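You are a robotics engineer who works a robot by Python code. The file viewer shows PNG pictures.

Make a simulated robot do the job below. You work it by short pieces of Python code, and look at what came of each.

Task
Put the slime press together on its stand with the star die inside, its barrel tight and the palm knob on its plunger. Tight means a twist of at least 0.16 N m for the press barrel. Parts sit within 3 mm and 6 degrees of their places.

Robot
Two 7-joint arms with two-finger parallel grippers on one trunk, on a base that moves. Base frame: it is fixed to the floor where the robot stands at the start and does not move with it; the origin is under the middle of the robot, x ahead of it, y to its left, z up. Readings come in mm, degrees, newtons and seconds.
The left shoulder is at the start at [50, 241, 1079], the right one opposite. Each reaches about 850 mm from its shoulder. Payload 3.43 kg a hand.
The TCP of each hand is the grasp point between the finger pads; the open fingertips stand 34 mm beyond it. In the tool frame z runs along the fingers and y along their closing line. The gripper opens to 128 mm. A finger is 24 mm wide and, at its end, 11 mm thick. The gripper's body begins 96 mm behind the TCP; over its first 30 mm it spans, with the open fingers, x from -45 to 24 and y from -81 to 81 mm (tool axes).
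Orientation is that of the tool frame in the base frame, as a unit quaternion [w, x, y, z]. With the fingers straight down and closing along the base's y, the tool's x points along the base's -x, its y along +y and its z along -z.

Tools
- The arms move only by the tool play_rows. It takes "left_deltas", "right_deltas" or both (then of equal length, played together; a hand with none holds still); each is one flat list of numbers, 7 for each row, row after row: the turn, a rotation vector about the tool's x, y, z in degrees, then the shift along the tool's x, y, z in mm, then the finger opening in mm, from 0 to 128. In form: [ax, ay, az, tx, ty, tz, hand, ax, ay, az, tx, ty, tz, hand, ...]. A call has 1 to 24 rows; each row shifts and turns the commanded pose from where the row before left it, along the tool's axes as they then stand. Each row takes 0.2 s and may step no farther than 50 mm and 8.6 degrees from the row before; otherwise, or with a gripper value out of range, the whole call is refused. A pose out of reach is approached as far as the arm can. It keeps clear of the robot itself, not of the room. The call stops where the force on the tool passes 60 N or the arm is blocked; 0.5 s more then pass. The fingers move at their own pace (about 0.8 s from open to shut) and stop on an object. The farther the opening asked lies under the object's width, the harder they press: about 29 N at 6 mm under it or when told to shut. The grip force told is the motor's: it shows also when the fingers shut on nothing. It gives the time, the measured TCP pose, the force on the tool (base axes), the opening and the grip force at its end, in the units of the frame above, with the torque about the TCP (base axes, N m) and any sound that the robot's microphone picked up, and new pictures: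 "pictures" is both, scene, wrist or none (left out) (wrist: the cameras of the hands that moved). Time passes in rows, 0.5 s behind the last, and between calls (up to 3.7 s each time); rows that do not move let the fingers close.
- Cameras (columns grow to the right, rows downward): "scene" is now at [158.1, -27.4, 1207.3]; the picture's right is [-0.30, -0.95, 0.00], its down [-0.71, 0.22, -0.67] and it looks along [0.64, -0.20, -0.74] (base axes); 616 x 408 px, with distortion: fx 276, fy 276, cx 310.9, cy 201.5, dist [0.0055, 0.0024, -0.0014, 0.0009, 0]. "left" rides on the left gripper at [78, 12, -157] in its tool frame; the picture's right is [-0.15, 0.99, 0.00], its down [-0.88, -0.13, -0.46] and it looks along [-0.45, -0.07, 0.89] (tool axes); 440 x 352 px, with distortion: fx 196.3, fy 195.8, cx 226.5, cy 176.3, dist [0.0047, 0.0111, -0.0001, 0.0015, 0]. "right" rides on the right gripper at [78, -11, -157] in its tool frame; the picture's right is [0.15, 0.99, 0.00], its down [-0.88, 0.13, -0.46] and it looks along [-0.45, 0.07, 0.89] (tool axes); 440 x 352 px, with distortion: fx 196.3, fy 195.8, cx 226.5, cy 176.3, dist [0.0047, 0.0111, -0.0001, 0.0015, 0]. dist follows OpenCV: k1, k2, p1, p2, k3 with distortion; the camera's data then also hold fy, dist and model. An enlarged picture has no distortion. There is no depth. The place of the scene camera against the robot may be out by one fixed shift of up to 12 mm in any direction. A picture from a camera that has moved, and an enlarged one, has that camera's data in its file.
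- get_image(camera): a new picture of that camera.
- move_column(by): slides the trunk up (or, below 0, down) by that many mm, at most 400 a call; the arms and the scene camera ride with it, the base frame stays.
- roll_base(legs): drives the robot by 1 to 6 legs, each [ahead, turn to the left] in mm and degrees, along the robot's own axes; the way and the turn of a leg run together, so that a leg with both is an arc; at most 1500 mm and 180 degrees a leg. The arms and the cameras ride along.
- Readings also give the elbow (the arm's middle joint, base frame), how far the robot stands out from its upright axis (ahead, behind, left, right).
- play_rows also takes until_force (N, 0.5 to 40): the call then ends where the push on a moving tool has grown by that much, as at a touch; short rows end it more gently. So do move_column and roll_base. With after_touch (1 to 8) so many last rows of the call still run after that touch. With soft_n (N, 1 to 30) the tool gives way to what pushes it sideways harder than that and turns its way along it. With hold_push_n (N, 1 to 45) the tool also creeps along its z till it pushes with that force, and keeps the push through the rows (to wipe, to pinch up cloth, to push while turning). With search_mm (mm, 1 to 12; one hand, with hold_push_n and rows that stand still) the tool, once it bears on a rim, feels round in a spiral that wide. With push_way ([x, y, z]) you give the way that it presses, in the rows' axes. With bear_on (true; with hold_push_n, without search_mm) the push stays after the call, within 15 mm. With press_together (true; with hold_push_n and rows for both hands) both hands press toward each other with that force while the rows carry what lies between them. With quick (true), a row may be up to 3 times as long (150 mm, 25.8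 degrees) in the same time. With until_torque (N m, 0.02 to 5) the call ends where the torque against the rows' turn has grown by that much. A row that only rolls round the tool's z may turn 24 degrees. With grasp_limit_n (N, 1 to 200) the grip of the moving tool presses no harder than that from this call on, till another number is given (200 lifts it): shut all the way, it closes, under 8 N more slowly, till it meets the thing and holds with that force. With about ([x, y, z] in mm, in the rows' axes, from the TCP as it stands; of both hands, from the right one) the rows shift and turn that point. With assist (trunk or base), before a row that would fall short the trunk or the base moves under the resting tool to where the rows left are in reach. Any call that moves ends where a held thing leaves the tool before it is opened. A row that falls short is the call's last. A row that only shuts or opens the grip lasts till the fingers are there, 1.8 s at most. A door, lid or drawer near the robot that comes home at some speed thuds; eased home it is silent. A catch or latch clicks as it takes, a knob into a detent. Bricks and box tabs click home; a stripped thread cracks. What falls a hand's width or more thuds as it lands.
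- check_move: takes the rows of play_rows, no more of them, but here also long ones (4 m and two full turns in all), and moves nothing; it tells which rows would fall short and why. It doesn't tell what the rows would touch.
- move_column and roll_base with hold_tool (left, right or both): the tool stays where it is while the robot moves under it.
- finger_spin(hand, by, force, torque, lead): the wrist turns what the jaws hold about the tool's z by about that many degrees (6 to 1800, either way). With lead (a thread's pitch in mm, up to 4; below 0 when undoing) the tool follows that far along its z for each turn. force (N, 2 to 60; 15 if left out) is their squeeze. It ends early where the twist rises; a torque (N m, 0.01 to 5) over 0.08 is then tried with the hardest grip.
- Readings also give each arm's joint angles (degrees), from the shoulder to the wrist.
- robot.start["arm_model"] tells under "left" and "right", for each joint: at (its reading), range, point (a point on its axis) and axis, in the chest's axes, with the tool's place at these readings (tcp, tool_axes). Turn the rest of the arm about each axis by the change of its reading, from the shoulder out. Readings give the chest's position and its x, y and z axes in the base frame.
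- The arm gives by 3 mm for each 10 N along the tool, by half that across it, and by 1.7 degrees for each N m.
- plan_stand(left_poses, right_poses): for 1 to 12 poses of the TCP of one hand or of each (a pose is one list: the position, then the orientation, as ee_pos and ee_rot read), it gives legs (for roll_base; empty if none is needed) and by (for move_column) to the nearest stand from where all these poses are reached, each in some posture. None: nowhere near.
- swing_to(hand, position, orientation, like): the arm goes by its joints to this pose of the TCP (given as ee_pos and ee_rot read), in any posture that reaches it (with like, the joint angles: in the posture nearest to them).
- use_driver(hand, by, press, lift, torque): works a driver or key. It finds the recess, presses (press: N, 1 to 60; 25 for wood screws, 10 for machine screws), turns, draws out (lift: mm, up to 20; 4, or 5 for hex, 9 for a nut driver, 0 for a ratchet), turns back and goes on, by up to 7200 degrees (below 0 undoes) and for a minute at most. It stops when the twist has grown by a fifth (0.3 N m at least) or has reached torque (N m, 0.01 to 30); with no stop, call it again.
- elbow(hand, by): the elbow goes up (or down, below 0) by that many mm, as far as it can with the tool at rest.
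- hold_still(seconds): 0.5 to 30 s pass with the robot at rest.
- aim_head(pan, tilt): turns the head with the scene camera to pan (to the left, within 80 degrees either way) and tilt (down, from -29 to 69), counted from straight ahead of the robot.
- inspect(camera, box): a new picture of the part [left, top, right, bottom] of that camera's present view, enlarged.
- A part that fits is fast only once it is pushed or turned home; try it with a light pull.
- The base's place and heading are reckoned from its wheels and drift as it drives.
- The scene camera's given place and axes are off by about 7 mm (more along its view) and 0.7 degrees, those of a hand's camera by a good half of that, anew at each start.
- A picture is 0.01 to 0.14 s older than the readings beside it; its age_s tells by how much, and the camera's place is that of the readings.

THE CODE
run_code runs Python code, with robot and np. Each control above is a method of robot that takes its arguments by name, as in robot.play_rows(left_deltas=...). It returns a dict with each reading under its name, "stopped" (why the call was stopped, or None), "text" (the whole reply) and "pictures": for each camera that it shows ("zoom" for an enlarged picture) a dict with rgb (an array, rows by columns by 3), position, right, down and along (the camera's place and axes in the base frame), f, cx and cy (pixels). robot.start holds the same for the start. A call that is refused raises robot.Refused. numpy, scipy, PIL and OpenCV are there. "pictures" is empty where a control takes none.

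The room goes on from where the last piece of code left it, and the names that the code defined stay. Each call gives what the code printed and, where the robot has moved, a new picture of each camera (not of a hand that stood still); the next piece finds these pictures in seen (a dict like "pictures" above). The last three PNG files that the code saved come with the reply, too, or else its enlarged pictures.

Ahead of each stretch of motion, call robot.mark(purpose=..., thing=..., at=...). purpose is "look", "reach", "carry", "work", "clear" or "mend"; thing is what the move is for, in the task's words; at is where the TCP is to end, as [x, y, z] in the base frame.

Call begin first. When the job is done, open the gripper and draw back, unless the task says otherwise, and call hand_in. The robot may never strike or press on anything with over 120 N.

Request:
begin()

```text
The code runs in /workdir/runs/start0.
time: 0.0
left_ee_pos: [469.3, 27.1, 1039.7]
left_ee_rot: [0.0, 0.001, 1.0, 0.001]
left_wrist_force: [-0.5, 0.0, 0.1]
left_wrist_torque: [0.03, 0.02, 0.01]
left_opening: 127.9
left_finger_force: 0.1
left_joint angles: [103.9, 10.0, -72.7, 74.3, 98.6, -112.4, 68.1]
left_elbow: [347.3, 275.0, 1157.8]
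right_ee_pos: [290.9, -232.0, 1074.3]
right_ee_rot: [0.0, -0.001, 1.0, 0.0]
right_wrist_force: [0.2, 0.7, -0.3]
right_wrist_torque: [0.02, 0.01, 0.02]
right_opening: 128.1
right_finger_force: 0.2
right_joint angles: [-9.0, 131.9, 45.4, 121.2, -38.9, 90.5, -127.6]
right_elbow: [98.7, -462.8, 1290.1]
trunk travel left (down, up): [-250.0, 151.0]
robot x, y, heading: [-0.3, 1.1, -0.2]
stands out: [515.0, 280.0, 345.0, 534.0]
chest position: [0.2, -0.8, 1079.6]
chest axes: [[1.0, 0.0, 0.0], [0.0, 1.0, 0.0], [0.0, 0.0, 1.0]]
head pan, tilt: [-17.3, 48.0]
at 0 s; pictures: scene, right, left
```

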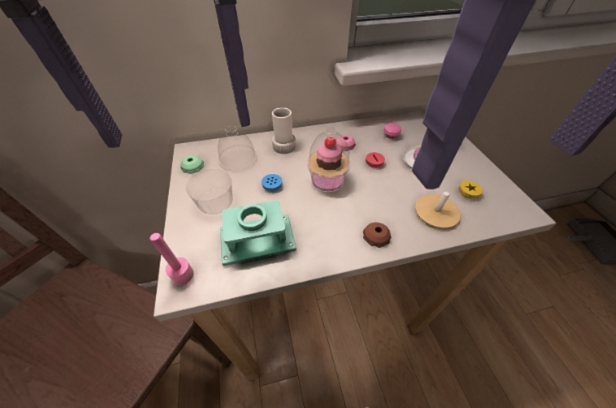

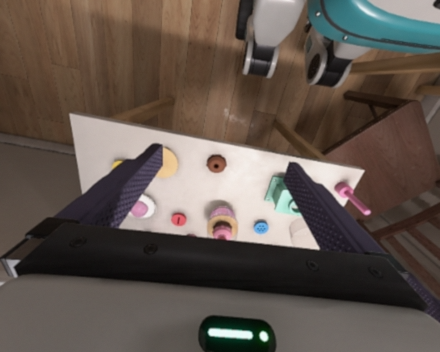

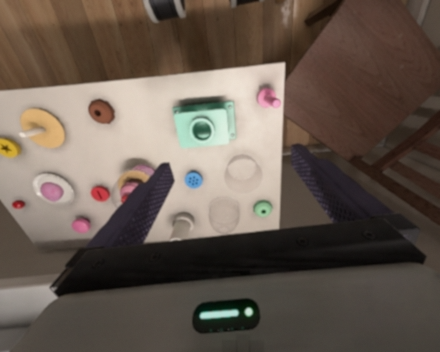

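```python
import json
from PIL import Image
print(robot.start.keys())
for k,v in robot.start['pictures'].items():
    print(k,{a:(b if a!='rgb' else b.shape) for a,b in v.items()})
print(robot.start['arm_model'])
Z={}
for n,b in {'a':[140,190,310,300],'b':[170,95,310,215],'c':[300,100,500,250]}.items():
    r=robot.inspect(camera='scene',box=b)
    Z[n]=r['pictures']['zoom']
    print(r['text'])
    print({a:(b if a!='rgb' else b.shape) for a,b in Z[n].items()})
```

```text
dict_keys(['stopped', 'text', 'time', 'left_ee_pos', 'left_ee_rot', 'left_wrist_force', 'left_wrist_torque', 'left_opening', 'left_finger_force', 'left_joint angles', 'left_elbow', 'right_ee_pos', 'right_ee_rot', 'right_wrist_force', 'right_wrist_torque', 'right_opening', 'right_finger_force', 'right_joint angles', 'right_elbow', 'trunk travel left (down, up)', 'robot x, y, heading', 'stands out', 'chest position', 'chest axes', 'head pan, tilt', 'pictures', 'arm_model'])
scene {'position': array([ 158.1,  -27.4, 1207.3]), 'right': array([-0.2972, -0.9548,  0.    ]), 'down': array([-0.7093,  0.2208, -0.6694]), 'along': array([ 0.6392, -0.199 , -0.7429]), 'f': 276.0, 'cx': 310.9, 'cy': 201.5, 'fy': 276.0, 'dist': array([ 0.0055,  0.0024, -0.0014,  0.0009,  0.    ]), 'model': 'radial', 'age_s': 0.028, 'rgb': (408, 616, 3)}
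right {'position': array([ 211.2, -243.1, 1232.1]), 'right': array([-0.146 ,  0.9893,  0.0016]), 'down': array([0.8799, 0.1291, 0.4572]), 'along': array([ 0.4521,  0.0682, -0.8893]), 'f': 196.3, 'cx': 226.5, 'cy': 176.3, 'fy': 195.8, 'dist': array([ 0.0047,  0.0111, -0.0001,  0.0015,  0.    ]), 'model': 'radial', 'age_s': 0.032, 'rgb': (352, 440, 3)}
left {'position': array([ 392.6,   39.7, 1195.8]), 'right': array([ 1.470e-01,  9.891e-01, -1.000e-04]), 'down': array([ 0.8803, -0.1308,  0.4562]), 'along': array([ 0.4512, -0.0672, -0.8898]), 'f': 196.3, 'cx': 226.5, 'cy': 176.3, 'fy': 195.8, 'dist': array([ 0.0047,  0.0111, -0.0001,  0.0015,  0.    ]), 'model': 'radial', 'age_s': 0.041, 'rgb': (352, 440, 3)}
{'left': {'at': [103.86, 10.04, -72.68, 74.31, 98.6, -112.35, 68.07], 'range': [[-66.0, 170.0], [-23.0, 147.0], [-147.0, 147.0], [2.0, 144.0], [-164.0, 164.0], [-115.0, 115.0], [-172.0, 172.0]], 'point': [[50.0, 176.8, 0.0], [50.0, 241.2, 0.0], [138.9, 257.4, 21.9], [348.2, 276.4, 79.7], [399.2, 202.5, 119.0], [469.7, 27.4, 196.6], [469.7, 27.4, 141.6]], 'axis': [[0.0, -1.0, 0.0], [-0.2396, 0.0, 0.9709], [-0.956, -0.1743, -0.2359], [0.2791, -0.2931, -0.9144], [-0.3454, 0.8579, -0.3804], [-0.9277, -0.3734, 0.0001], [0.0001, 0.0001, 1.0]], 'slides': [False, False, False, False, False, False, False], 'tcp': [469.7, 27.4, -39.4], 'tool_axes': [[-1.0, 0.0, 0.0001], [0.0, 1.0, -0.0001], [-0.0001, -0.0001, -1.0]]}, 'right': {'at': [-9.03, 131.9, 45.36, 121.23, -38.9, 90.54, -127.56], 'range': [[-66.0, 170.0], [-23.0, 147.0], [-147.0, 147.0], [2.0, 144.0], [-164.0, 164.0], [-115.0, 115.0], [-172.0, 172.0]], 'point': [[50.0, -176.7, 0.0], [50.0, -241.1, 0.0], [59.7, -310.4, 61.3], [98.0, -462.4, 212.7], [166.5, -394.1, 229.3], [290.9, -232.5, 231.6], [291.0, -232.4, 176.6]], 'axis':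 [[0.0, -1.0, 0.0], [-0.9876, 0.0, 0.157], [0.1048, -0.7444, 0.6595], [-0.6206, 0.4692, 0.6282], [0.6101, 0.7923, 0.011], [-0.7923, 0.6101, 0.0004], [0.0007, 0.0014, -1.0]], 'slides': [False, False, False, False, False, False, False], 'tcp': [291.1, -232.2, -4.4], 'tool_axes': [[-1.0, 0.0007, -0.0007], [0.0007, 1.0, 0.0014], [0.0007, 0.0014, -1.0]]}}
3.63 times; it has an f, cx and cy of its own
{'position': array([ 158.1,  -27.4, 1207.3]), 'right': array([-0.2972, -0.9548,  0.    ]), 'down': array([-0.7093,  0.2208, -0.6694]), 'along': array([ 0.6392, -0.199 , -0.7429]), 'f': 1000.9, 'cx': 619.1, 'cy': 47.4, 'age_s': 0.028, 'rgb': (411, 616, 3)}
3.43 times; it has an f, cx and cy of its own
{'position': array([ 158.1,  -27.4, 1207.3]), 'right': array([-0.2972, -0.9548,  0.    ]), 'down': array([-0.7093,  0.2208, -0.6694]), 'along': array([ 0.6392, -0.199 , -0.7429]), 'f': 946.1, 'cx': 550.9, 'cy': 363.9, 'age_s': 0.028, 'rgb': (411, 616, 3)}
2.74 times; it has an f, cx and cy of its own
{'position': array([ 158.1,  -27.4, 1207.3]), 'right': array([-0.2972, -0.9548,  0.    ]), 'down': array([-0.7093,  0.2208, -0.6694]), 'along': array([ 0.6392, -0.199 , -0.7429]), 'f': 756.9, 'cx': 64.9, 'cy': 277.5, 'age_s': 0.028, 'rgb': (411, 616, 3)}
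at 0 s; pictures: 002_zoom.png, 003_zoom.png, 004_zoom.png
```

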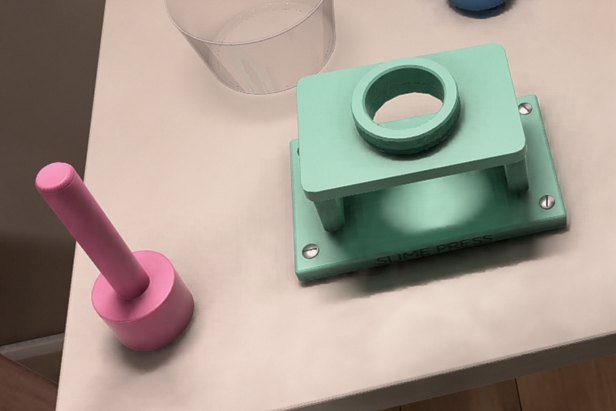

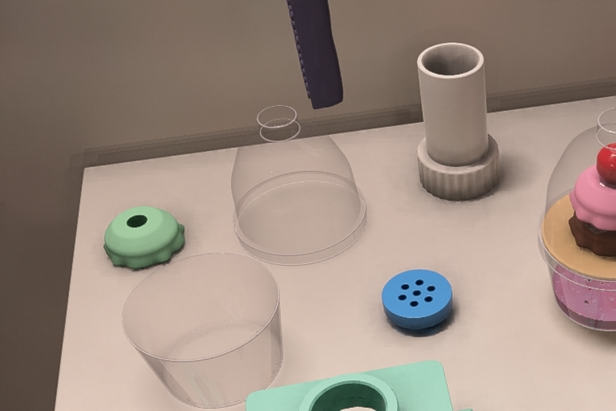

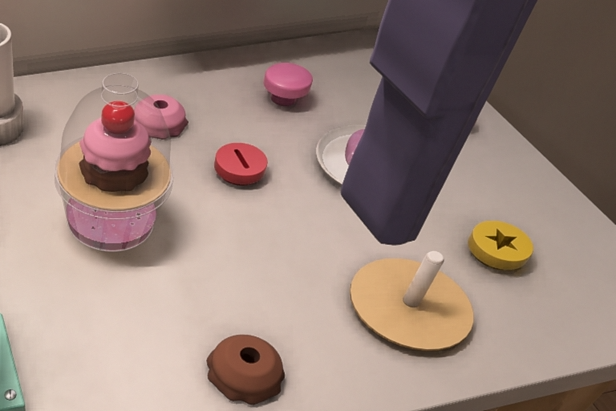

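```python
def zoom(cam,b,name=None):
    r=robot.inspect(camera=cam,box=b)
    z=r['pictures']['zoom']
    if name: Z[name]=z
    print(name,{a:(np.round(b,4).tolist() if a!='rgb' else b.shape) for a,b in z.items()})
    return z
zoom('scene',[210,195,310,267],'stand')
zoom('scene',[235,95,335,162],'barrel')
zoom('scene',[345,105,445,172],'knob')
```

```text
stand {'position': [158.1, -27.4, 1207.3], 'right': [-0.2972, -0.9548, 0.0], 'down': [-0.7093, 0.2208, -0.6694], 'along': [0.6392, -0.199, -0.7429], 'f': 1573.5, 'cx': 598.3, 'cy': 36.9, 'age_s': 0.028, 'rgb': (411, 616, 3)}
barrel {'position': [158.1, -27.4, 1207.3], 'right': [-0.2972, -0.9548, 0.0], 'down': [-0.7093, 0.2208, -0.6694], 'along': [0.6392, -0.199, -0.7429], 'f': 1695.8, 'cx': 466.9, 'cy': 652.8, 'age_s': 0.028, 'rgb': (411, 616, 3)}
knob {'position': [158.1, -27.4, 1207.3], 'right': [-0.2972, -0.9548, 0.0], 'down': [-0.7093, 0.2208, -0.6694], 'along': [0.6392, -0.199, -0.7429], 'f': 1693.7, 'cx': -206.6, 'cy': 590.2, 'age_s': 0.028, 'rgb': (411, 616, 3)}
at 0 s; pictures: 005_zoom.png, 006_zoom.png, 007_zoom.png
```

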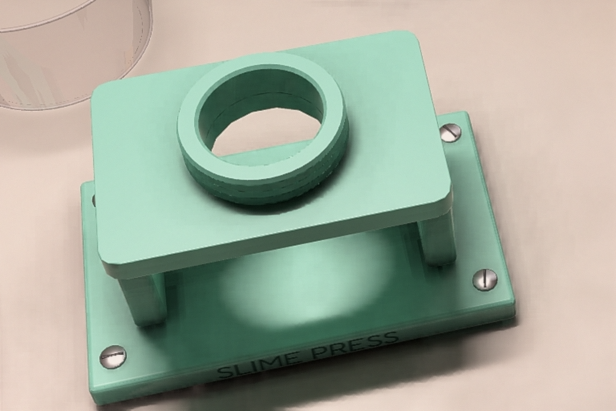

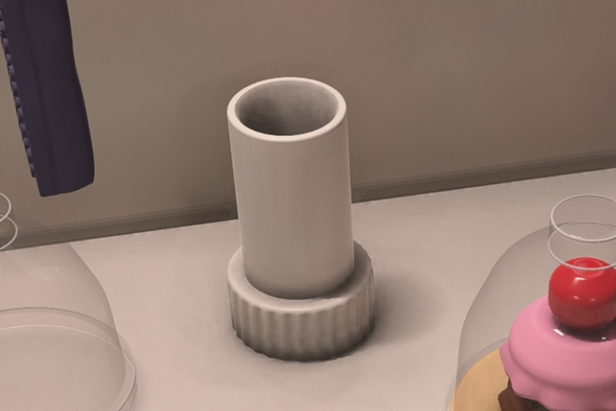

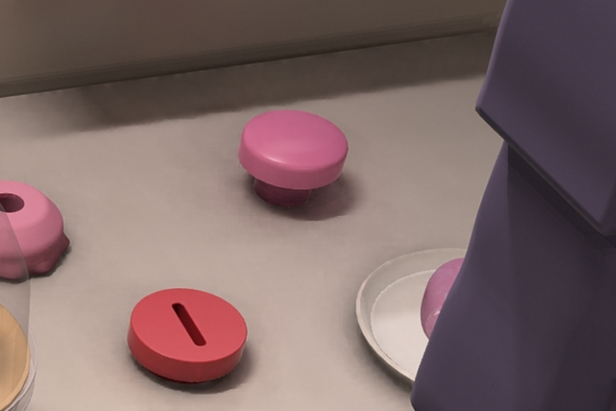

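```python
zoom('scene',[420,160,520,227],'die')
zoom('scene',[125,222,225,292],'plunger')
zoom('left',[165,85,245,155],'Lstand')
```

```text
die {'position': [158.1, -27.4, 1207.3], 'right': [-0.2972, -0.9548, 0.0], 'down': [-0.7093, 0.2208, -0.6694], 'along': [0.6392, -0.199, -0.7429], 'f': 1693.7, 'cx': -663.7, 'cy': 253.8, 'age_s': 0.028, 'rgb': (411, 616, 3)}
plunger {'position': [158.1, -27.4, 1207.3], 'right': [-0.2972, -0.9548, 0.0], 'down': [-0.7093, 0.2208, -0.6694], 'along': [0.6392, -0.199, -0.7429], 'f': 1617.2, 'cx': 1103.6, 'cy': -120.3, 'age_s': 0.028, 'rgb': (411, 616, 3)}
Lstand {'position': [392.6, 39.7, 1195.8], 'right': [0.147, 0.9891, -0.0001], 'down': [0.8803, -0.1308, 0.4562], 'along': [0.4512, -0.0672, -0.8898], 'f': 982.6, 'cx': 327.7, 'cy': 457.6, 'age_s': 0.041, 'rgb': (351, 440, 3)}
at 0 s; pictures: 008_zoom.png, 009_zoom.png, 010_zoom.png
```

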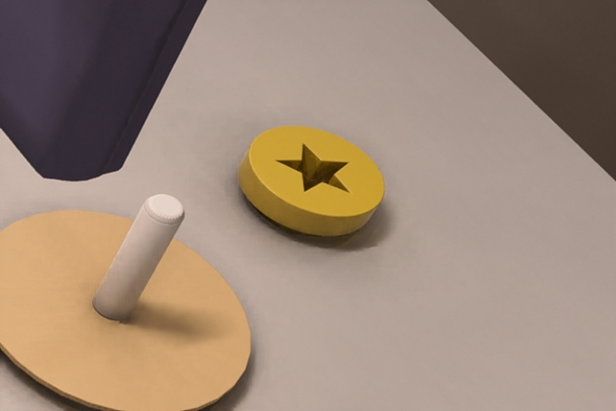

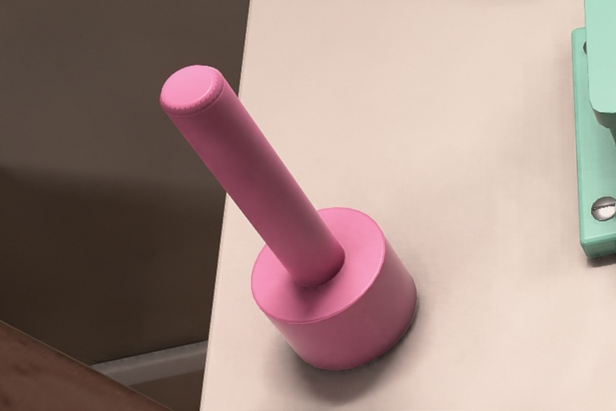

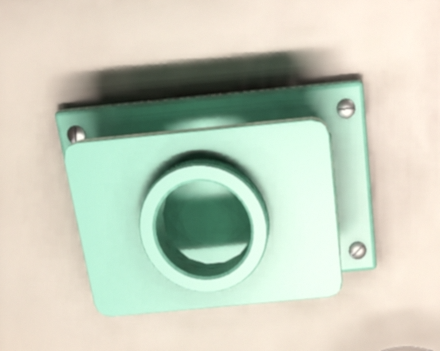

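```python
zoom('left',[235,70,305,126],'Lplunger')
zoom('left',[150,195,220,251],'Lbarrel')
zoom('left',[0,120,70,176],'Ldie')
```

```text
Lplunger {'position': [392.6, 39.7, 1195.8], 'right': [0.147, 0.9891, -0.0001], 'down': [0.8803, -0.1308, 0.4562], 'along': [0.4512, -0.0672, -0.8898], 'f': 1230.4, 'cx': -51.5, 'cy': 666.0, 'age_s': 0.041, 'rgb': (351, 440, 3)}
Lbarrel {'position': [392.6, 39.7, 1195.8], 'right': [0.147, 0.9891, -0.0001], 'down': [0.8803, -0.1308, 0.4562], 'along': [0.4512, -0.0672, -0.8898], 'f': 1228.7, 'cx': 480.1, 'cy': -117.7, 'age_s': 0.041, 'rgb': (351, 440, 3)}
Ldie {'position': [392.6, 39.7, 1195.8], 'right': [0.147, 0.9891, -0.0001], 'down': [0.8803, -0.1308, 0.4562], 'along': [0.4512, -0.0672, -0.8898], 'f': 1233.9, 'cx': 1398.7, 'cy': 352.1, 'age_s': 0.041, 'rgb': (351, 440, 3)}
at 0 s; pictures: 011_zoom.png, 012_zoom.png, 013_zoom.png
```

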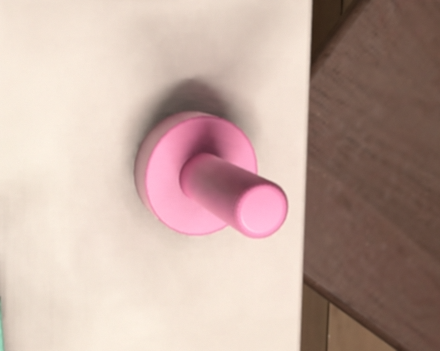

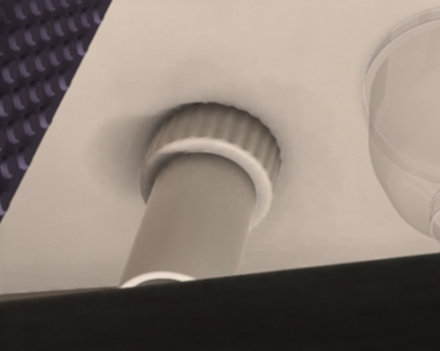

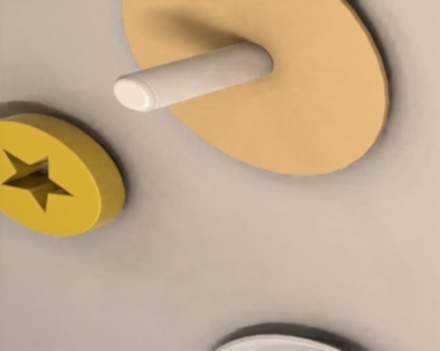

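```python
zoom('left',[50,185,120,241],'Lknob')
zoom('right',[310,165,380,221],'Rplunger')
zoom('right',[245,165,315,221],'Rstand')
```

```text
Lknob {'position': [392.6, 39.7, 1195.8], 'right': [0.147, 0.9891, -0.0001], 'down': [0.8803, -0.1308, 0.4562], 'along': [0.4512, -0.0672, -0.8898], 'f': 1228.7, 'cx': 1101.7, 'cy': -54.6, 'age_s': 0.041, 'rgb': (351, 440, 3)}
Rplunger {'position': [211.2, -243.1, 1232.1], 'right': [-0.146, 0.9893, 0.0016], 'down': [0.8799, 0.1291, 0.4572], 'along': [0.4521, 0.0682, -0.8893], 'f': 1230.4, 'cx': -517.2, 'cy': 70.7, 'age_s': 0.032, 'rgb': (351, 440, 3)}
Rstand {'position': [211.2, -243.1, 1232.1], 'right': [-0.146, 0.9893, 0.0016], 'down': [0.8799, 0.1291, 0.4572], 'along': [0.4521, 0.0682, -0.8893], 'f': 1226.8, 'cx': -113.4, 'cy': 70.4, 'age_s': 0.032, 'rgb': (351, 440, 3)}
at 0 s; pictures: 014_zoom.png, 015_zoom.png, 016_zoom.png
```

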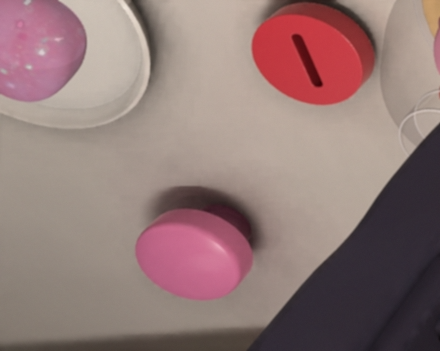

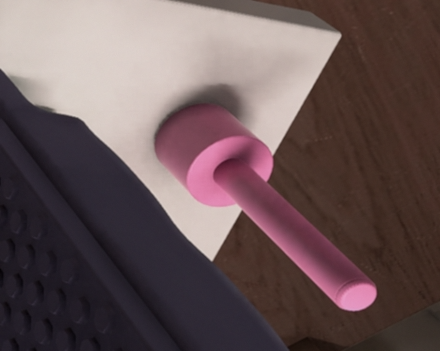

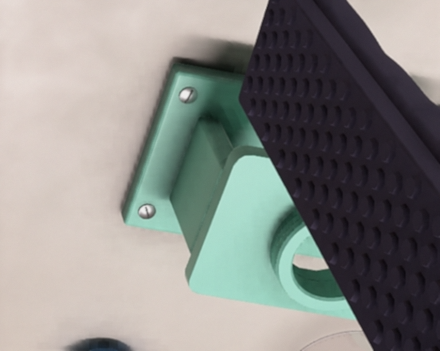

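```python
import cv2
from scipy.spatial.transform import Rotation as Rot
from scipy.optimize import least_squares
def ray(c,u,v):
    if 'dist' in c and c['dist'] is not None:
        K=np.array([[c['f'],0,c['cx']],[0,c.get('fy',c['f']),c['cy']],[0,0,1.]])
        x,y=cv2.undistortPoints(np.array([[[u,v]]],float),K,np.array(c['dist'],float))[0,0]
    else:
        x=(u-c['cx'])/c['f']; y=(v-c['cy'])/c['f']
    d=x*np.array(c['right'])+y*np.array(c['down'])+np.array(c['along'])
    return np.array(c['position'],float),d/np.linalg.norm(d)
def proj(c,P):
    P=np.atleast_2d(np.array(P,float))-c['position']
    q=np.stack([P@c['right'],P@c['down'],P@c['along']],1)
    if 'dist' in c and c['dist'] is not None:
        K=np.array([[c['f'],0,c['cx']],[0,c.get('fy',c['f']),c['cy']],[0,0,1.]])
        return cv2.projectPoints(q,np.zeros(3),np.zeros(3),K,np.array(c['dist'],float))[0][:,0]
    return np.stack([q[:,0]/q[:,2]*c['f']+c['cx'],q[:,1]/q[:,2]*c['f']+c['cy']],1)
def tri(obs):
    A=np.zeros((3,3));b=np.zeros(3);R=[]
    for c,u,v in obs:
        o,d=ray(c,u,v);M=np.eye(3)-np.outer(d,d);A+=M;b+=M@o;R.append((o,M))
    p=np.linalg.solve(A,b)
    return np.round(p,1),[round(float(np.linalg.norm(M@(p-o))),1) for o,M in R]
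def onz(c,u,v,z):
    o,d=ray(c,u,v);return o+d*(z-o[2])/d[2]
S0=robot.start['pictures']
print('plunger top',tri([(Z['plunger'],192,88),(Z['Lplunger'],262,209),(Z['Rplunger'],356,296)]))
print('plunger top LR',tri([(Z['Lplunger'],262,209),(Z['Rplunger'],356,296)]))
print('plunger head top',tri([(Z['plunger'],319,265),(Z['Lplunger'],202,174),(Z['Rplunger'],230,172)]))
print('screw FR',tri([(Z['stand'],485,279),(Z['Lstand'],75,134),(Z['Rstand'],187,95)]))
print('screw FL',tri([(Z['stand'],113,356),(Z['Lstand'],346,108)]))
print('screw BR',tri([(Z['stand'],450,132),(Z['Rstand'],147,211)]))
print('neck',tri([(Z['stand'],261,118),(Z['Lstand'],203,228)]))
print('die',tri([(Z['die'],316,168),(Z['Ldie'],33,179)]))
print('knob',tri([(Z['knob'],294,141),(Z['Lknob'],188,257)]))
print('red',tri([(Z['knob'],188,324),(Z['Lknob'],307,60)]))
print('peg',tri([(Z['die'],164,207),(Z['Ldie'],131,93)]))
print('table corner',tri([(S0['scene'],154,317),(S0['left'],285,62),(Z['Rplunger'],341,35)]))
print('table corner',tri([(S0['scene'],555,224),(S0['right'],70,113)]))
```

```text
plunger top (array([441.3, 114. , 874.4]), [5.9, 3.4, 3.5])
plunger top LR (array([440.8, 111.9, 871.6]), [1.5, 1.5])
plunger head top (array([441.5, 114.9, 787.2]), [5.0, 3.2, 2.6])
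screw FR (array([443.6, -76.6, 765.6]), [2.3, 1.1, 2.0])
screw FL (array([448.7,  40.4, 773.2]), [1.6, 1.6])
screw BR (array([500.7, -81. , 773.1]), [2.8, 2.8])
neck (array([474.1, -18.9, 838.4]), [0.4, 0.4])
die (array([ 470.5, -497.4,  758.8]), [8.5, 8.5])
knob (array([ 698.6, -417. ,  785.7]), [9.5, 9.5])
red (array([ 615.3, -328.9,  773. ]), [7.6, 7.6])
peg (array([ 440.6, -393.5,  801.7]), [7.5, 7.5])
table corner (array([385.2, 160.6, 751.6]), [5.8, 4.9, 1.3])
table corner (array([ 333.2, -574.9,  778.3]), [2.9, 2.9])
at 0 s; pictures: none, as the robot has not moved
```

```python
def zsave(cam,b,name,scale=1.5,gamma=1.0):
    z=robot.inspect(camera=cam,box=b)['pictures']['zoom']; Z[name]=z
    im=(255*(z['rgb']/255.)**gamma).astype(np.uint8)
    im=cv2.resize(im,None,fx=scale,fy=scale,interpolation=cv2.INTER_CUBIC)
    Image.fromarray(im).save(name+'.png')
    print(name,z['f'],z['cx'],z['cy'],z['rgb'].shape)
    return z
zsave('scene',[248,166,298,200],'blue',1.5,0.6)
zsave('scene',[226,198,280,234],'neck',1.5,0.7)
zsave('scene',[446,172,496,206],'die2',1.5,0.6)
```

```text
blue 3334.8 766.1 428.2 (411, 616, 3)
neck 3147.1 968.3 39.7 (411, 616, 3)
die2 3342.8 -1623.1 354.6 (411, 616, 3)
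at 0 s; pictures: blue.png, neck.png, die2.png
```

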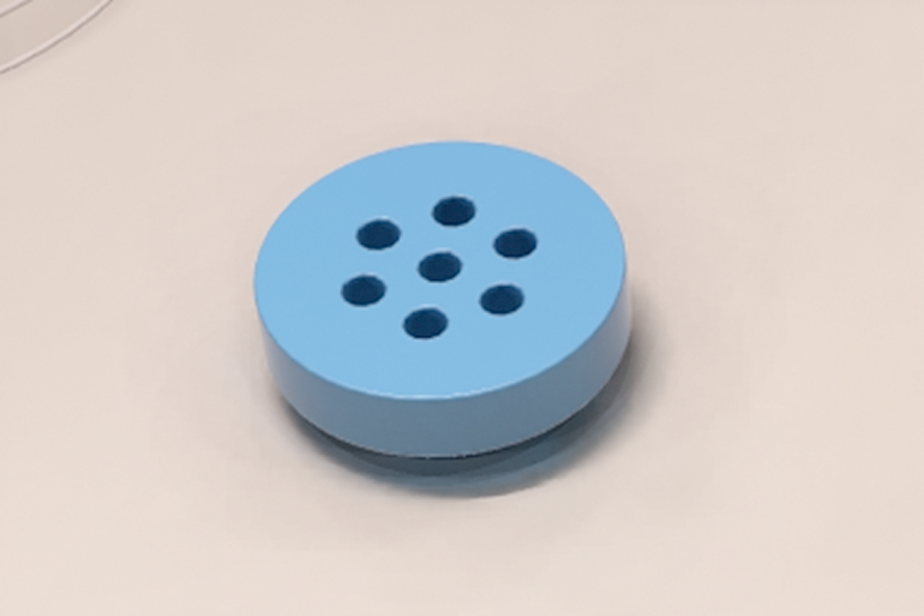

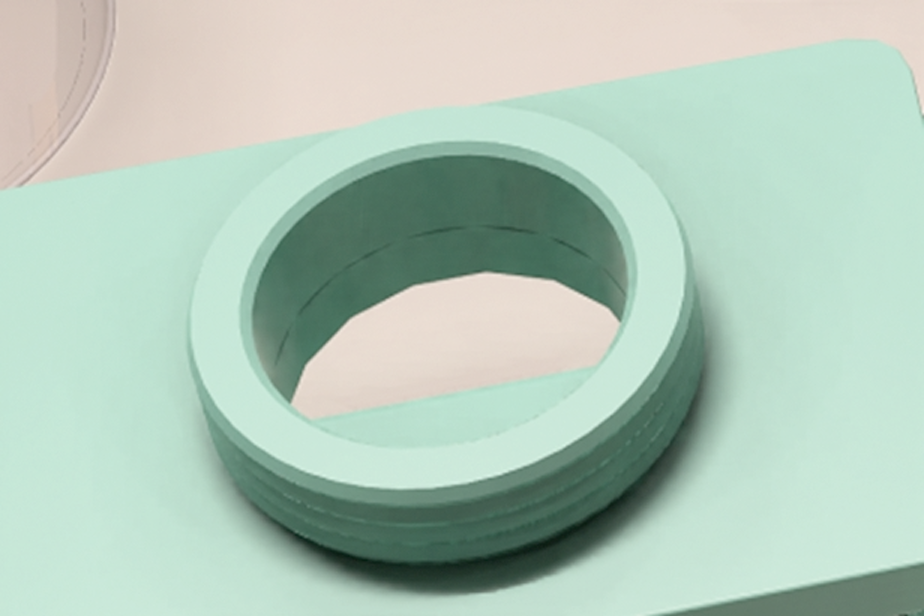

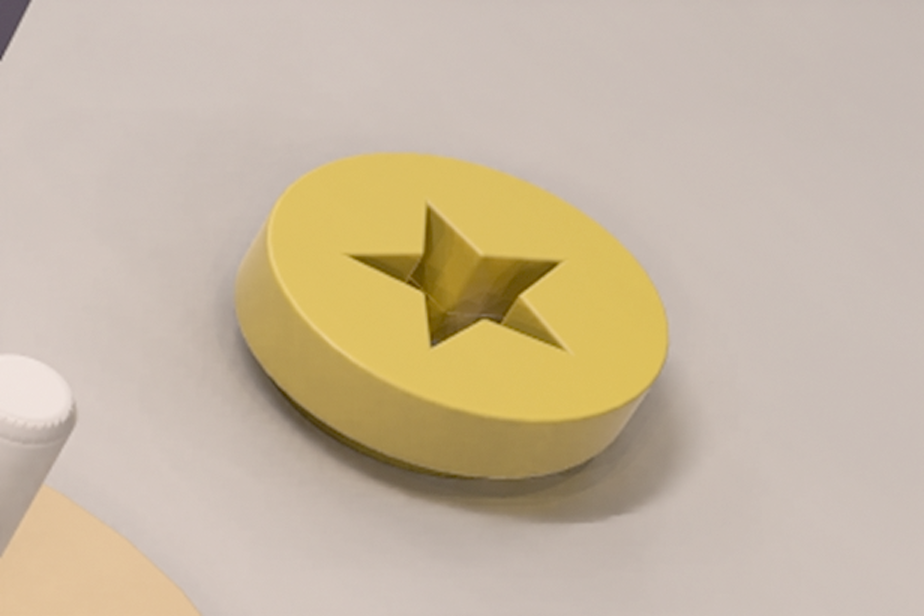

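```python
# bundle adjustment: each physical camera has a fixed mount error (in its own axes)
OBS=[]  # (point name, camera id, cam dict, u, v, sigma px)
def add(p,cid,c,u,v,s=2.0): OBS.append((p,cid,{k:c[k] for k in c if k!='rgb'},u,v,s))
add('ptop','S',Z['plunger'],192,88);add('ptop','L',Z['Lplunger'],262,209);add('ptop','R',Z['Rplunger'],356,296)
add('phead','S',Z['plunger'],319,265);add('phead','L',Z['Lplunger'],202,174);add('phead','R',Z['Rplunger'],230,172)
add('sFR','S',Z['stand'],485,279);add('sFR','L',Z['Lstand'],75,134);add('sFR','R',Z['Rstand'],187,95)
add('sFL','S',Z['stand'],113,356);add('sFL','L',Z['Lstand'],346,108)
add('sBR','S',Z['stand'],450,132);add('sBR','R',Z['Rstand'],147,211)
add('neck','S',Z['stand'],261,117);add('neck','L',Z['Lstand'],203,228)
add('die','S',Z['die'],316,168);add('die','L',Z['Ldie'],33,179)
add('knob','S',Z['knob'],294,141,5);add('knob','L',Z['Lknob'],188,257,5)
add('red','S',Z['knob'],188,324);add('red','L',Z['Lknob'],307,60)
add('peg','S',Z['die'],164,207);add('peg','L',Z['Ldie'],131,93)
add('tFL','S',S0['scene'],154,317,1.5);add('tFL','L',S0['left'],285,62,1.5);add('tFL','R',Z['Rplunger'],341,35,3)
add('tFR','S',S0['scene'],555,224,1.5);add('tFR','R',S0['right'],70,113,1.5)
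add('blue','S',Z['blue'],440/1.5,266/1.5,3)
add('brown','S',Z['c'],249,355)
zsave('left',[170,160,215,196],'Lblue',1)
zsave('right',[165,195,285,250],'Rmid',1)
zsave('right',[190,143,245,187],'Rbrown',1)
```

```text
Lblue 1906.0 550.3 158.8 (351, 440, 3)
Rmid 719.9 225.8 5.6 (351, 440, 3)
Rbrown 1561.0 291.7 265.3 (351, 440, 3)
at 0 s; pictures: Lblue.png, Rmid.png, Rbrown.png
```

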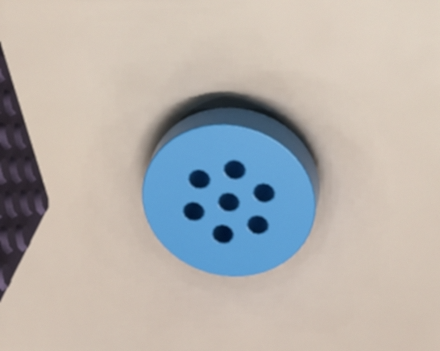

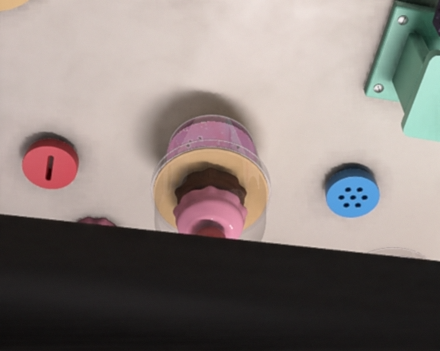

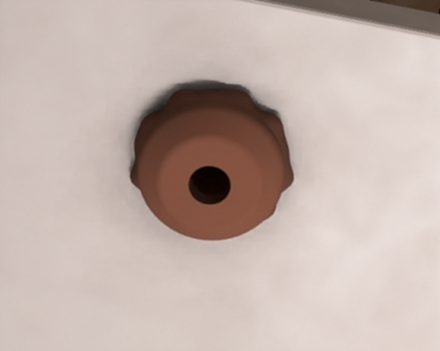

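```python
zsave('left',[75,90,130,134],'Lbrown',1)
zsave('right',[100,140,180,204],'Rdie',1)
zsave('scene',[90,0,290,160],'Lfingers',1.3,0.7)
```

```text
Lbrown 1561.0 1203.1 686.0 (351, 440, 3)
Rdie 1072.7 692.4 198.6 (351, 440, 3)
Lfingers 712.6 619.2 516.8 (411, 616, 3)
at 0 s; pictures: Lbrown.png, Rdie.png, Lfingers.png
```

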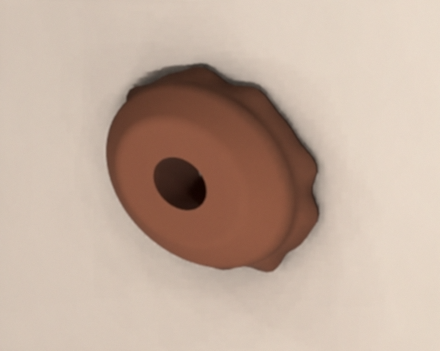

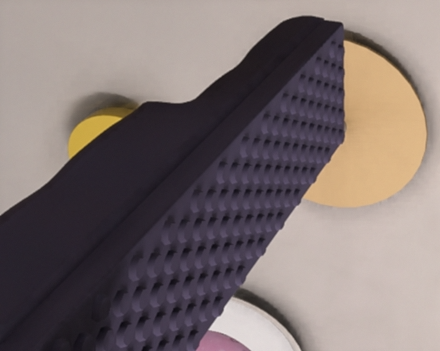

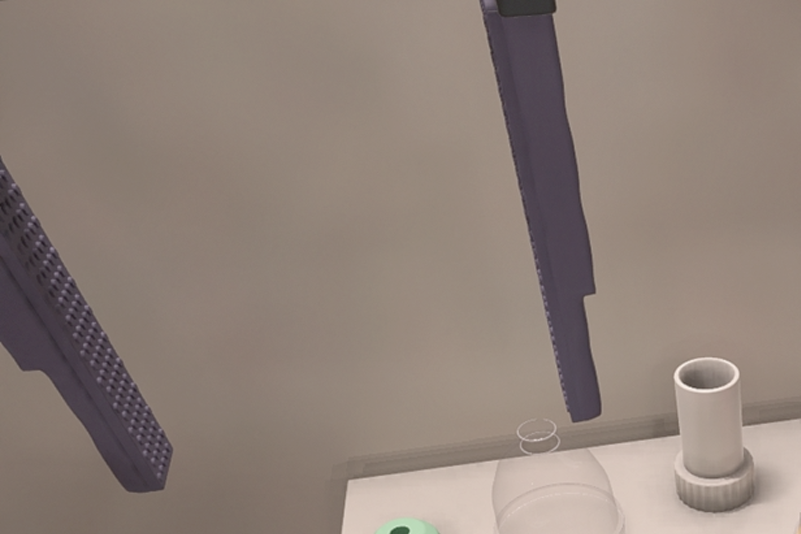

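```python
add('blue','L',Z['Lblue'],229,202);add('blue','R',Z['Rmid'],353,197,1.5)
add('red','R',Z['Rmid'],49.5,167.5,1.5)
add('brown','R',Z['Rbrown'],209,185);add('brown','L',Z['Lbrown'],180,184)
SIG={'S':(7.0,0.6),'L':(2.5,0.3),'R':(2.5,0.3)}
CAL={k:np.zeros(6) for k in 'SLR'}
def corr(c,e):
    B=np.stack([c['right'],c['down'],c['along']],1).astype(float)
    U,_,Vt=np.linalg.svd(B);B=U@Vt
    B2=B@Rot.from_rotvec(np.radians(e[3:])).as_matrix()
    d=dict(c);d['position']=np.array(c['position'])+B@e[:3];d['right'],d['down'],d['along']=B2.T
    return d
PT={}
def ba(extra=None,verbose=True):
    names=sorted({o[0] for o in OBS})
    x0=[]
    for n in names:
        ob=[(o[2],o[3],o[4]) for o in OBS if o[0]==n]
        x0+=list(PT[n] if n in PT else (tri(ob)[0] if len(ob)>1 else onz(*ob[0],780)))
    x0=np.r_[np.concatenate([CAL[k] for k in 'SLR']),x0]
    def un(x): return {k:x[6*i:6*i+6] for i,k in enumerate('SLR')},{n:x[18+3*i:21+3*i] for i,n in enumerate(names)}
    def res(x):
        E,P=un(x);r=[]
        for p,cid,c,u,v,s in OBS: r+=list((proj(corr(c,E[cid]),P[p])[0]-[u,v])/s)
        for k in 'SLR': r+=list(E[k][:3]/SIG[k][0])+list(E[k][3:]/SIG[k][1])
        if extra: r+=list(extra(E,P))
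        return np.array(r)
    s=least_squares(res,x0,loss='soft_l1',f_scale=2)
    E,P=un(s.x);CAL.update(E);PT.update(P)
    C=np.sqrt(np.diag(np.linalg.pinv(s.jac.T@s.jac)));sE,sP=un(C)
    r=res(s.x)
    if verbose:
        for k in E: print(k,np.round(E[k],2),np.round(sE[k],2))
        for n in names: print(n,np.round(P[n],1),np.round(sP[n],1),[(o[1],round(float(np.hypot(*r[2*i:2*i+2])),1)) for i,o in enumerate(OBS) if o[0]==n])
def ex(E,P):
    return [(P['die'][2]-P['red'][2])/.3,(P['blue'][2]-P['red'][2])/.3,(P['tFL'][2]-P['tFR'][2])/1,(P['sFR'][2]-P['sFL'][2])/.3,(P['sFR'][2]-P['sBR'][2])/.3,(P['ptop'][0]-P['phead'][0])/.3,(P['ptop'][1]-P['phead'][1])/.3]
ba(ex)
```

```text
S [-0.82  4.05 19.82 -0.35  0.1  -0.25] [3.13 3.4  2.69 0.28 0.3  0.2 ]
L [ 0.86  0.13 -4.24 -0.06 -0.27 -0.06] [2.41 2.14 2.65 0.22 0.23 0.22]
R [-1.06 -0.28  1.64  0.03 -0.15  0.01] [2.39 2.18 2.35 0.24 0.24 0.2 ]
blue [611.2 -78.4 766.3] [5.2 2.5 7.2] [('S', 0.2), ('L', 0.0), ('R', 0.3)]
brown [ 420.5 -240.8  770.6] [3.  3.1 6.8] [('S', 0.2), ('R', 0.0), ('L', 0.1)]
die [ 465.9 -484.2  766.3] [3.9 6.4 7.3] [('S', 0.2), ('L', 0.2)]
knob [ 699.7 -418.9  778.7] [8.9 8.4 9.4] [('S', 0.1), ('L', 0.1)]
neck [476.2 -22.  825.7] [3.5 2.4 6.3] [('S', 0.0), ('L', 0.0)]
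peg [ 436.7 -383.9  807.1] [3.4 5.1 6.7] [('S', 0.0), ('L', 0.0)]
phead [441.7 112.4 781.5] [3.1 3.5 6.8] [('S', 0.5), ('L', 0.1), ('R', 0.2)]
ptop [441.7 112.3 867.4] [3.  3.4 5.7] [('S', 0.4), ('L', 0.1), ('R', 0.1)]
red [ 615.8 -331.   766.3] [5.4 4.4 7.2] [('S', 0.1), ('L', 0.1), ('R', 0.3)]
sBR [504.3 -81.8 761.9] [3.8 2.4 6.9] [('S', 0.3), ('R', 0.3)]
sFL [449.5  37.9 761.9] [3.2 2.9 6.9] [('S', 0.2), ('L', 0.2)]
sFR [443.  -78.7 761.9] [3.1 2.4 6.9] [('S', 0.2), ('L', 0.0), ('R', 0.2)]
tFL [385.4 157.6 747.6] [3.3 4.9 8.5] [('S', 0.3), ('L', 0.4), ('R', 0.4)]
tFR [ 344.2 -597.2  747.6] [4.2 9.7 8.6] [('S', 0.5), ('R', 0.4)]
at 0 s; pictures: none, as the robot has not moved
```

```python
def C(name,cid): return corr(Z[name] if isinstance(name,str) else name,CAL[cid])
def circ(c,pts,z):
    P=np.array([onz(c,u,v,z)[:2] for u,v in pts])
    s=least_squares(lambda x:np.linalg.norm(P-x[:2],axis=1)-x[2],np.r_[P.mean(0),20])
    return np.round(np.r_[s.x[:2],2*s.x[2]],1),np.round(s.fun,1)
def overlay(c,circles,fn,scale=1.5,gamma=0.8,pts=()):
    im=(255*(c['rgb']/255.)**gamma).astype(np.uint8)
    im=cv2.resize(im,None,fx=scale,fy=scale,interpolation=cv2.INTER_CUBIC)
    t=np.linspace(0,2*np.pi,49)[:-1]
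    for x,y,z,d in circles:
        q=proj(c,np.stack([x+d/2*np.cos(t),y+d/2*np.sin(t),z+0*t],1))
        for u,v in (q+.5)*scale-.5: cv2.circle(im,(int(round(u)),int(round(v))),1,(0,0,255),-1)
    for p in pts:
        u,v=(proj(c,p)[0]+.5)*scale-.5; cv2.drawMarker(im,(int(round(u)),int(round(v))),(255,0,0),cv2.MARKER_CROSS,10,1)
    Image.fromarray(im).save(fn)
s=lambda L,k=1.5:[((u+.5)/k-.5,(v+.5)/k-.5) for u,v in L]
print('blue top',circ(C('blue','S'),s([(255,283),(450,141),(626,258),(430,398),(310,366),(560,365)]),766.3))
print('star top',circ(C('die2','S'),s([(268,235),(400,153),(667,335),(540,421),(380,382),(560,208)]),766.3))
print('neck outer',circ(C('neck','S'),s([(193,325),(460,106),(687,260),(410,489),(260,444),(600,420)]),825.7))
print('neck inner chamfer',circ(C('neck','S'),s([(240,310),(460,141),(637,265),(420,448)]),825.7))
print('neck inner',circ(C('neck','S'),s([(252,316),(463,155),(627,275)]),824.5))
print('plunger head',circ(C('Lplunger','L'),[(146,175),(202,114),(256,165),(196,235)],781.5))
print('plunger top',circ(C('Lplunger','L'),[(236,210),(262,181),(288,208),(262,238)],866))
print('barrel base',circ(C('barrel','S'),[(236,335),(270,355),(305,361),(345,352),(375,322)],750))
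print('barrel base L',circ(C('Lbarrel','L'),[(155,125),(180,107),(208,102),(255,119),(281,160)],750))
```

```text
blue top (array([611.2, -78.7,  44.9]), array([ 0.2,  0. , -0.2, -0.1, -0.3,  0.4]))
star top (array([ 465. , -483.2,   44.2]), array([-0.3,  0.6,  0.4, -0.2,  0.2, -0.7]))
neck outer (array([477.5, -22.2,  48.3]), array([-0. ,  0. ,  0.1,  0.3, -0.1, -0.2]))
neck inner chamfer (array([477.5, -22. ,  38.9]), array([-0.,  0., -0.,  0.]))
neck inner (array([477.7, -22. ,  36.8]), array([0., 0., 0.]))
plunger head (array([442.1, 112. ,  35.3]), array([-0.3,  0.3, -0.3,  0.2]))
plunger top (array([442.2, 112.6,  13.5]), array([-0.2,  0.2, -0.2,  0.2]))
barrel base (array([ 744.1, -137.9,   61.1]), array([ 0.4, -0.8,  0.3,  0.3, -0.2]))
barrel base L (array([ 743.2, -139.8,   62.5]), array([-0.2,  0.1,  0.4, -0.5,  0.2]))
at 0 s; pictures: none, as the robot has not moved
```

```python
zsave('scene',[250,102,322,157],'barrel2',1.5,0.7)
zsave('scene',[372,116,414,144],'knob2',1.5,0.6)
for z in (840,845,850,855):
    print(z,circ(C('barrel','S'),[(228,110),(288,76),(348,105),(288,141)],z))
for z in (770,775,780):
    print(z,circ(C('knob','S'),[(239,146),(292,110),(349,145),(294,173)],z),circ(C('Lknob','L'),[(135,250),(185,208),(241,270),(200,300)],z))
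```

```text
barrel2 2067.0 494.4 743.5 (411, 616, 3)
knob2 4050.1 -893.1 1250.9 (411, 616, 3)
840 (array([ 755. , -140.2,   46.7]), array([-0.2,  0.2, -0.2,  0.2]))
845 (array([ 746.6, -138.7,   46.1]), array([-0.2,  0.2, -0.2,  0.2]))
850 (array([ 738.2, -137.1,   45.4]), array([-0.2,  0.2, -0.2,  0.2]))
855 (array([ 729.8, -135.5,   44.7]), array([-0.2,  0.2, -0.2,  0.2]))
770 (array([ 711.8, -426.9,   48.7]), array([-0.1,  0.1, -0.1,  0.1])) (array([ 704. , -427.1,   50.9]), array([-2. ,  1.8, -2.4,  2.6]))
775 (array([ 705.3, -422.2,   48.1]), array([-0.1,  0.1, -0.1,  0.1])) (array([ 700.4, -421.7,   50.3]), array([-2. ,  1.8, -2.3,  2.5]))
780 (array([ 698.8, -417.5,   47.6]), array([-0.1,  0.1, -0.1,  0.1])) (array([ 696.8, -416.3,   49.7]), array([-2. ,  1.8, -2.3,  2.5]))
at 0 s; pictures: barrel2.png, knob2.png
```

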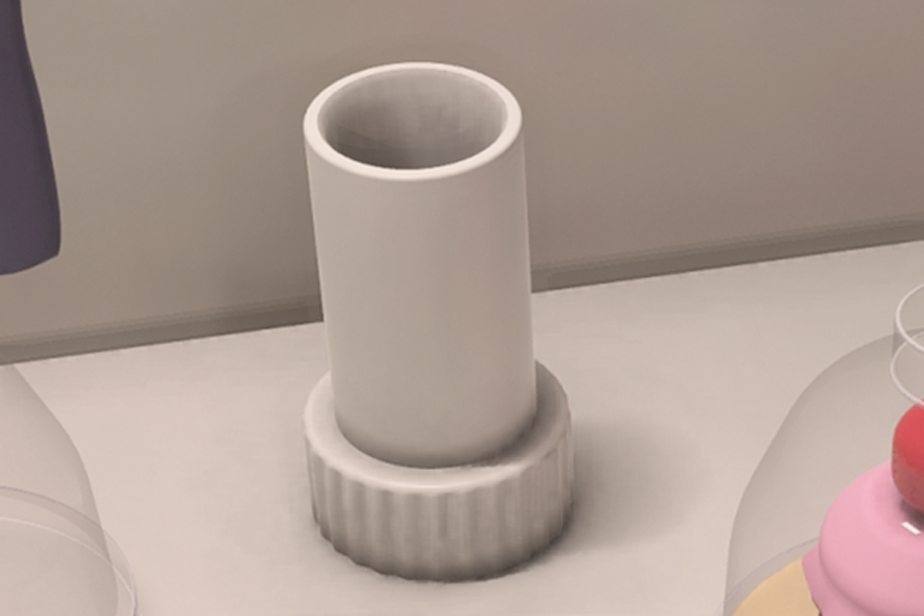

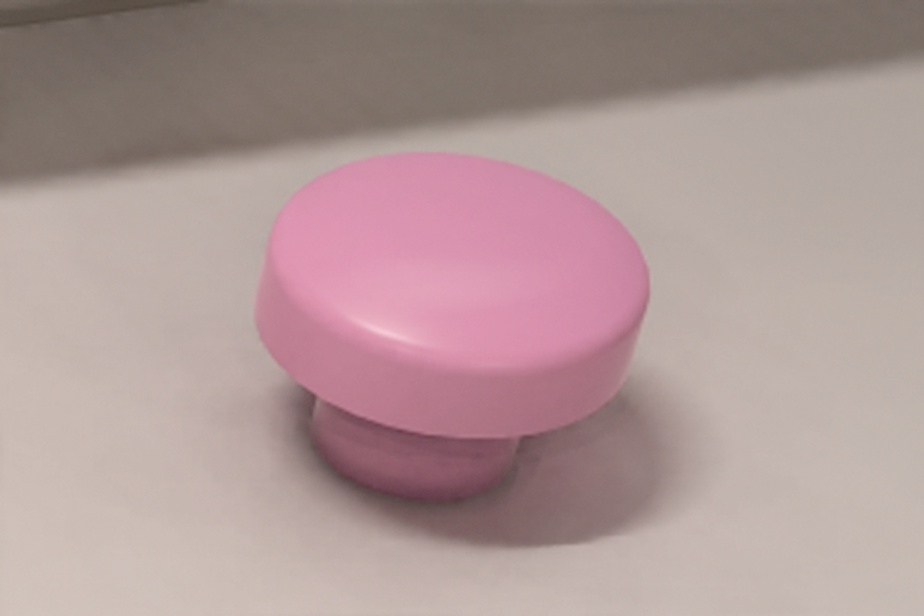

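```python
cS=corr(S0['scene'],CAL['S'])
for n,(u,v) in dict(BL=(175,143),B2=(330,127),B3=(420,117),FL=(154,317),FR=(555,224),R2=(470,143),cup=(212,203),dome=(237,160),cake=(328,183),plate=(420,158),pegdisc=(438,211),green=(192,164),pinkdonut=(345,143)).items(): print(n,np.round(onz(cS,u,v,750)))
zsave('scene',[300,20,480,140],'sill',1.5,0.6)
Q=[0,0,1,0]
try:
    r=robot.plan_stand(left_poses=[[744,-138,850]+Q,[744,-138,950]+Q,[477,-22,900]+Q,[442,112,860]+Q,[477,-22,1060]+Q],right_poses=[[465,-483,785]+Q,[477,-22,860]+Q,[700,-418,790]+Q,[477,-22,1000]+Q])
    print(r['text'])
    r=robot.plan_stand(left_poses=[[442,112,860]+Q,[477,-22,1060]+Q],right_poses=[[744,-138,850]+Q,[744,-138,950]+Q,[477,-22,900]+Q,[465,-483,785]+Q,[477,-22,860]+Q,[700,-418,790]+Q,[477,-22,1000]+Q])
    print(r['text'])
except Exception as e: print(e)
cR=corr(S0['right'],CAL['R'])
print(np.round(onz(cR,258,78,0)),np.round(onz(cR,327,85,0)),np.round(onz(cR,380,48,250)))
zsave('right',[220,0,440,176],'base',2,0.7)
```

```text
BL [841. 133. 750.]
B2 [ 793. -281.  750.]
B3 [ 765. -550.  750.]
FL [383. 156. 750.]
FR [ 343. -592.  750.]
R2 [ 616. -607.  750.]
cup [599.  55. 750.]
dome [725. -14. 750.]
cake [ 584. -201.  750.]
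plate [ 601. -449.  750.]
pegdisc [ 440. -391.  750.]
green [741.  92. 750.]
pinkdonut [ 712. -294.  750.]
sill 948.8 37.5 620.5 (411, 616, 3)
legs: None
by: None
legs: [[0.0, -45.0], [212.1, 0.0], [0.0, 75.0]]
by: 100.0
[199. -69.   0.] [179. 324.   0.] [ 25. 370. 250.]
base 394.2 17.3 351.1 (351, 440, 3)
at 0 s; pictures: scene, sill.png, base.png
```

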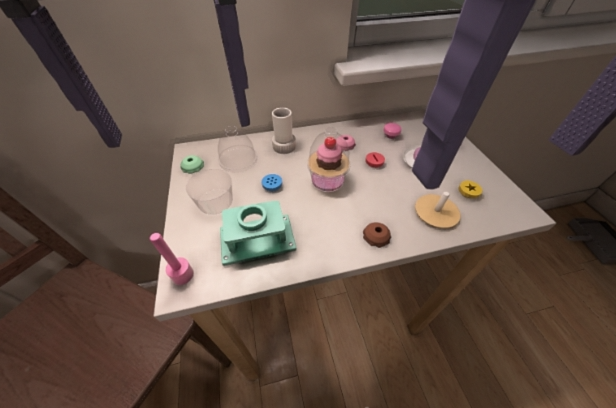

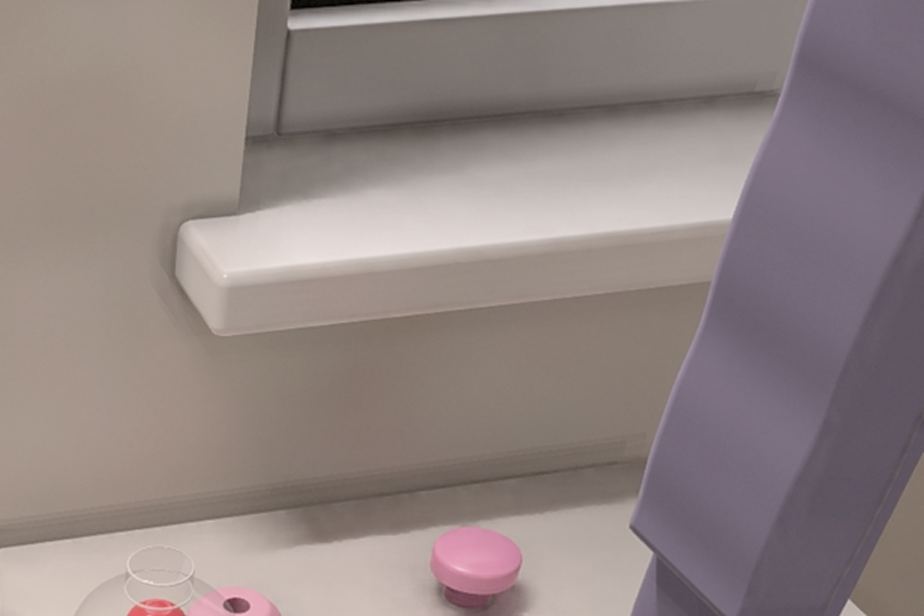

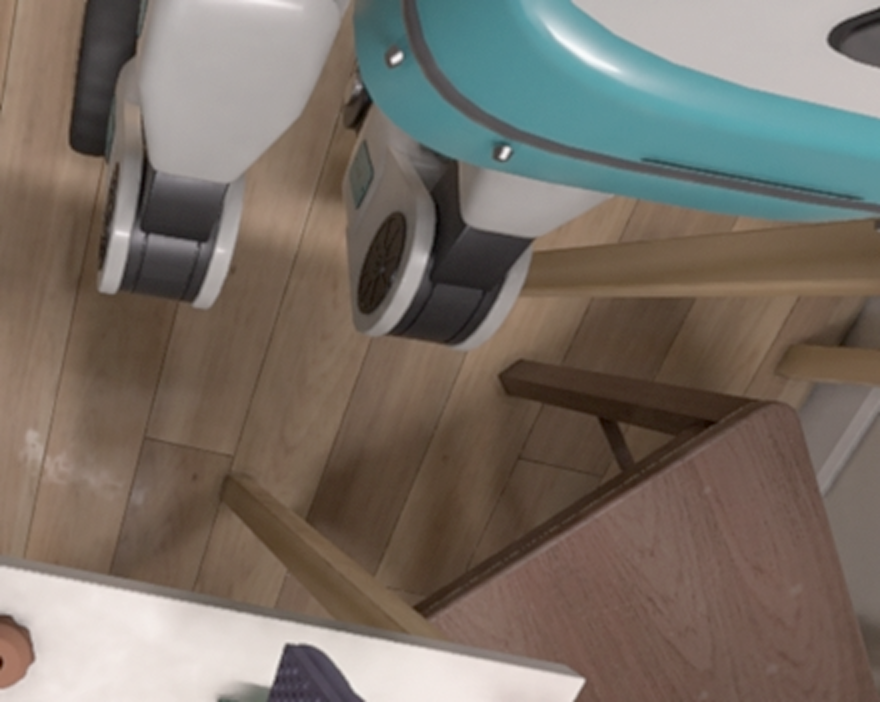

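```python
zsave('left',[120,0,340,176],'baseL',2,0.7)
cB=C('base','R')
for n,(u,v,z) in dict(tleg=(232,485,0),chairleg=(510,378,0),chairleg2=(790,358,0),seat=(780,405,450),wheel=(90,150,0)).items(): print(n,np.round(onz(cB,u/2,v/2,z)))
print('tleg scene',np.round(onz(cS,253,378,0)),np.round(onz(cS,415,333,0)),np.round(onz(cS,228,362,0)))
print('tlegR',np.round(onz(cR,172,100,0)))
cs=C('sill','S')
for (u,v) in [(0,547),(300,507),(640,461)]: print(np.round(onz(cs,u/1.5,v/1.5,750)))
for z in (880,900,920,940):
    print(z,[np.round(onz(cs,u/1.5,v/1.5,z)).tolist() for u,v in [(183,222),(224,277),(730,220)]])
```

```text
baseL 393.7 213.5 350.9 (351, 440, 3)
tleg [422.  92.   0.]
chairleg [215. 451.   0.]
chairleg2 [132. 837.   0.]
seat [200. 456. 450.]
wheel [  34. -199.    0.]
tleg scene [411. 113.   0.] [ 373. -540.    0.] [490. 195.   0.]
tlegR [ 384. -543.    0.]
[ 818. -200.  750.]
[ 807. -373.  750.]
[ 795. -585.  750.]
880 [[887.0, -323.0, 880.0], [820.0, -319.0, 880.0], [807.0, -600.0, 880.0]]
900 [[841.0, -304.0, 900.0], [778.0, -301.0, 900.0], [766.0, -564.0, 900.0]]
920 [[794.0, -285.0, 920.0], [736.0, -282.0, 920.0], [725.0, -527.0, 920.0]]
940 [[748.0, -266.0, 940.0], [694.0, -263.0, 940.0], [683.0, -490.0, 940.0]]
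at 0 s; pictures: baseL.png
```

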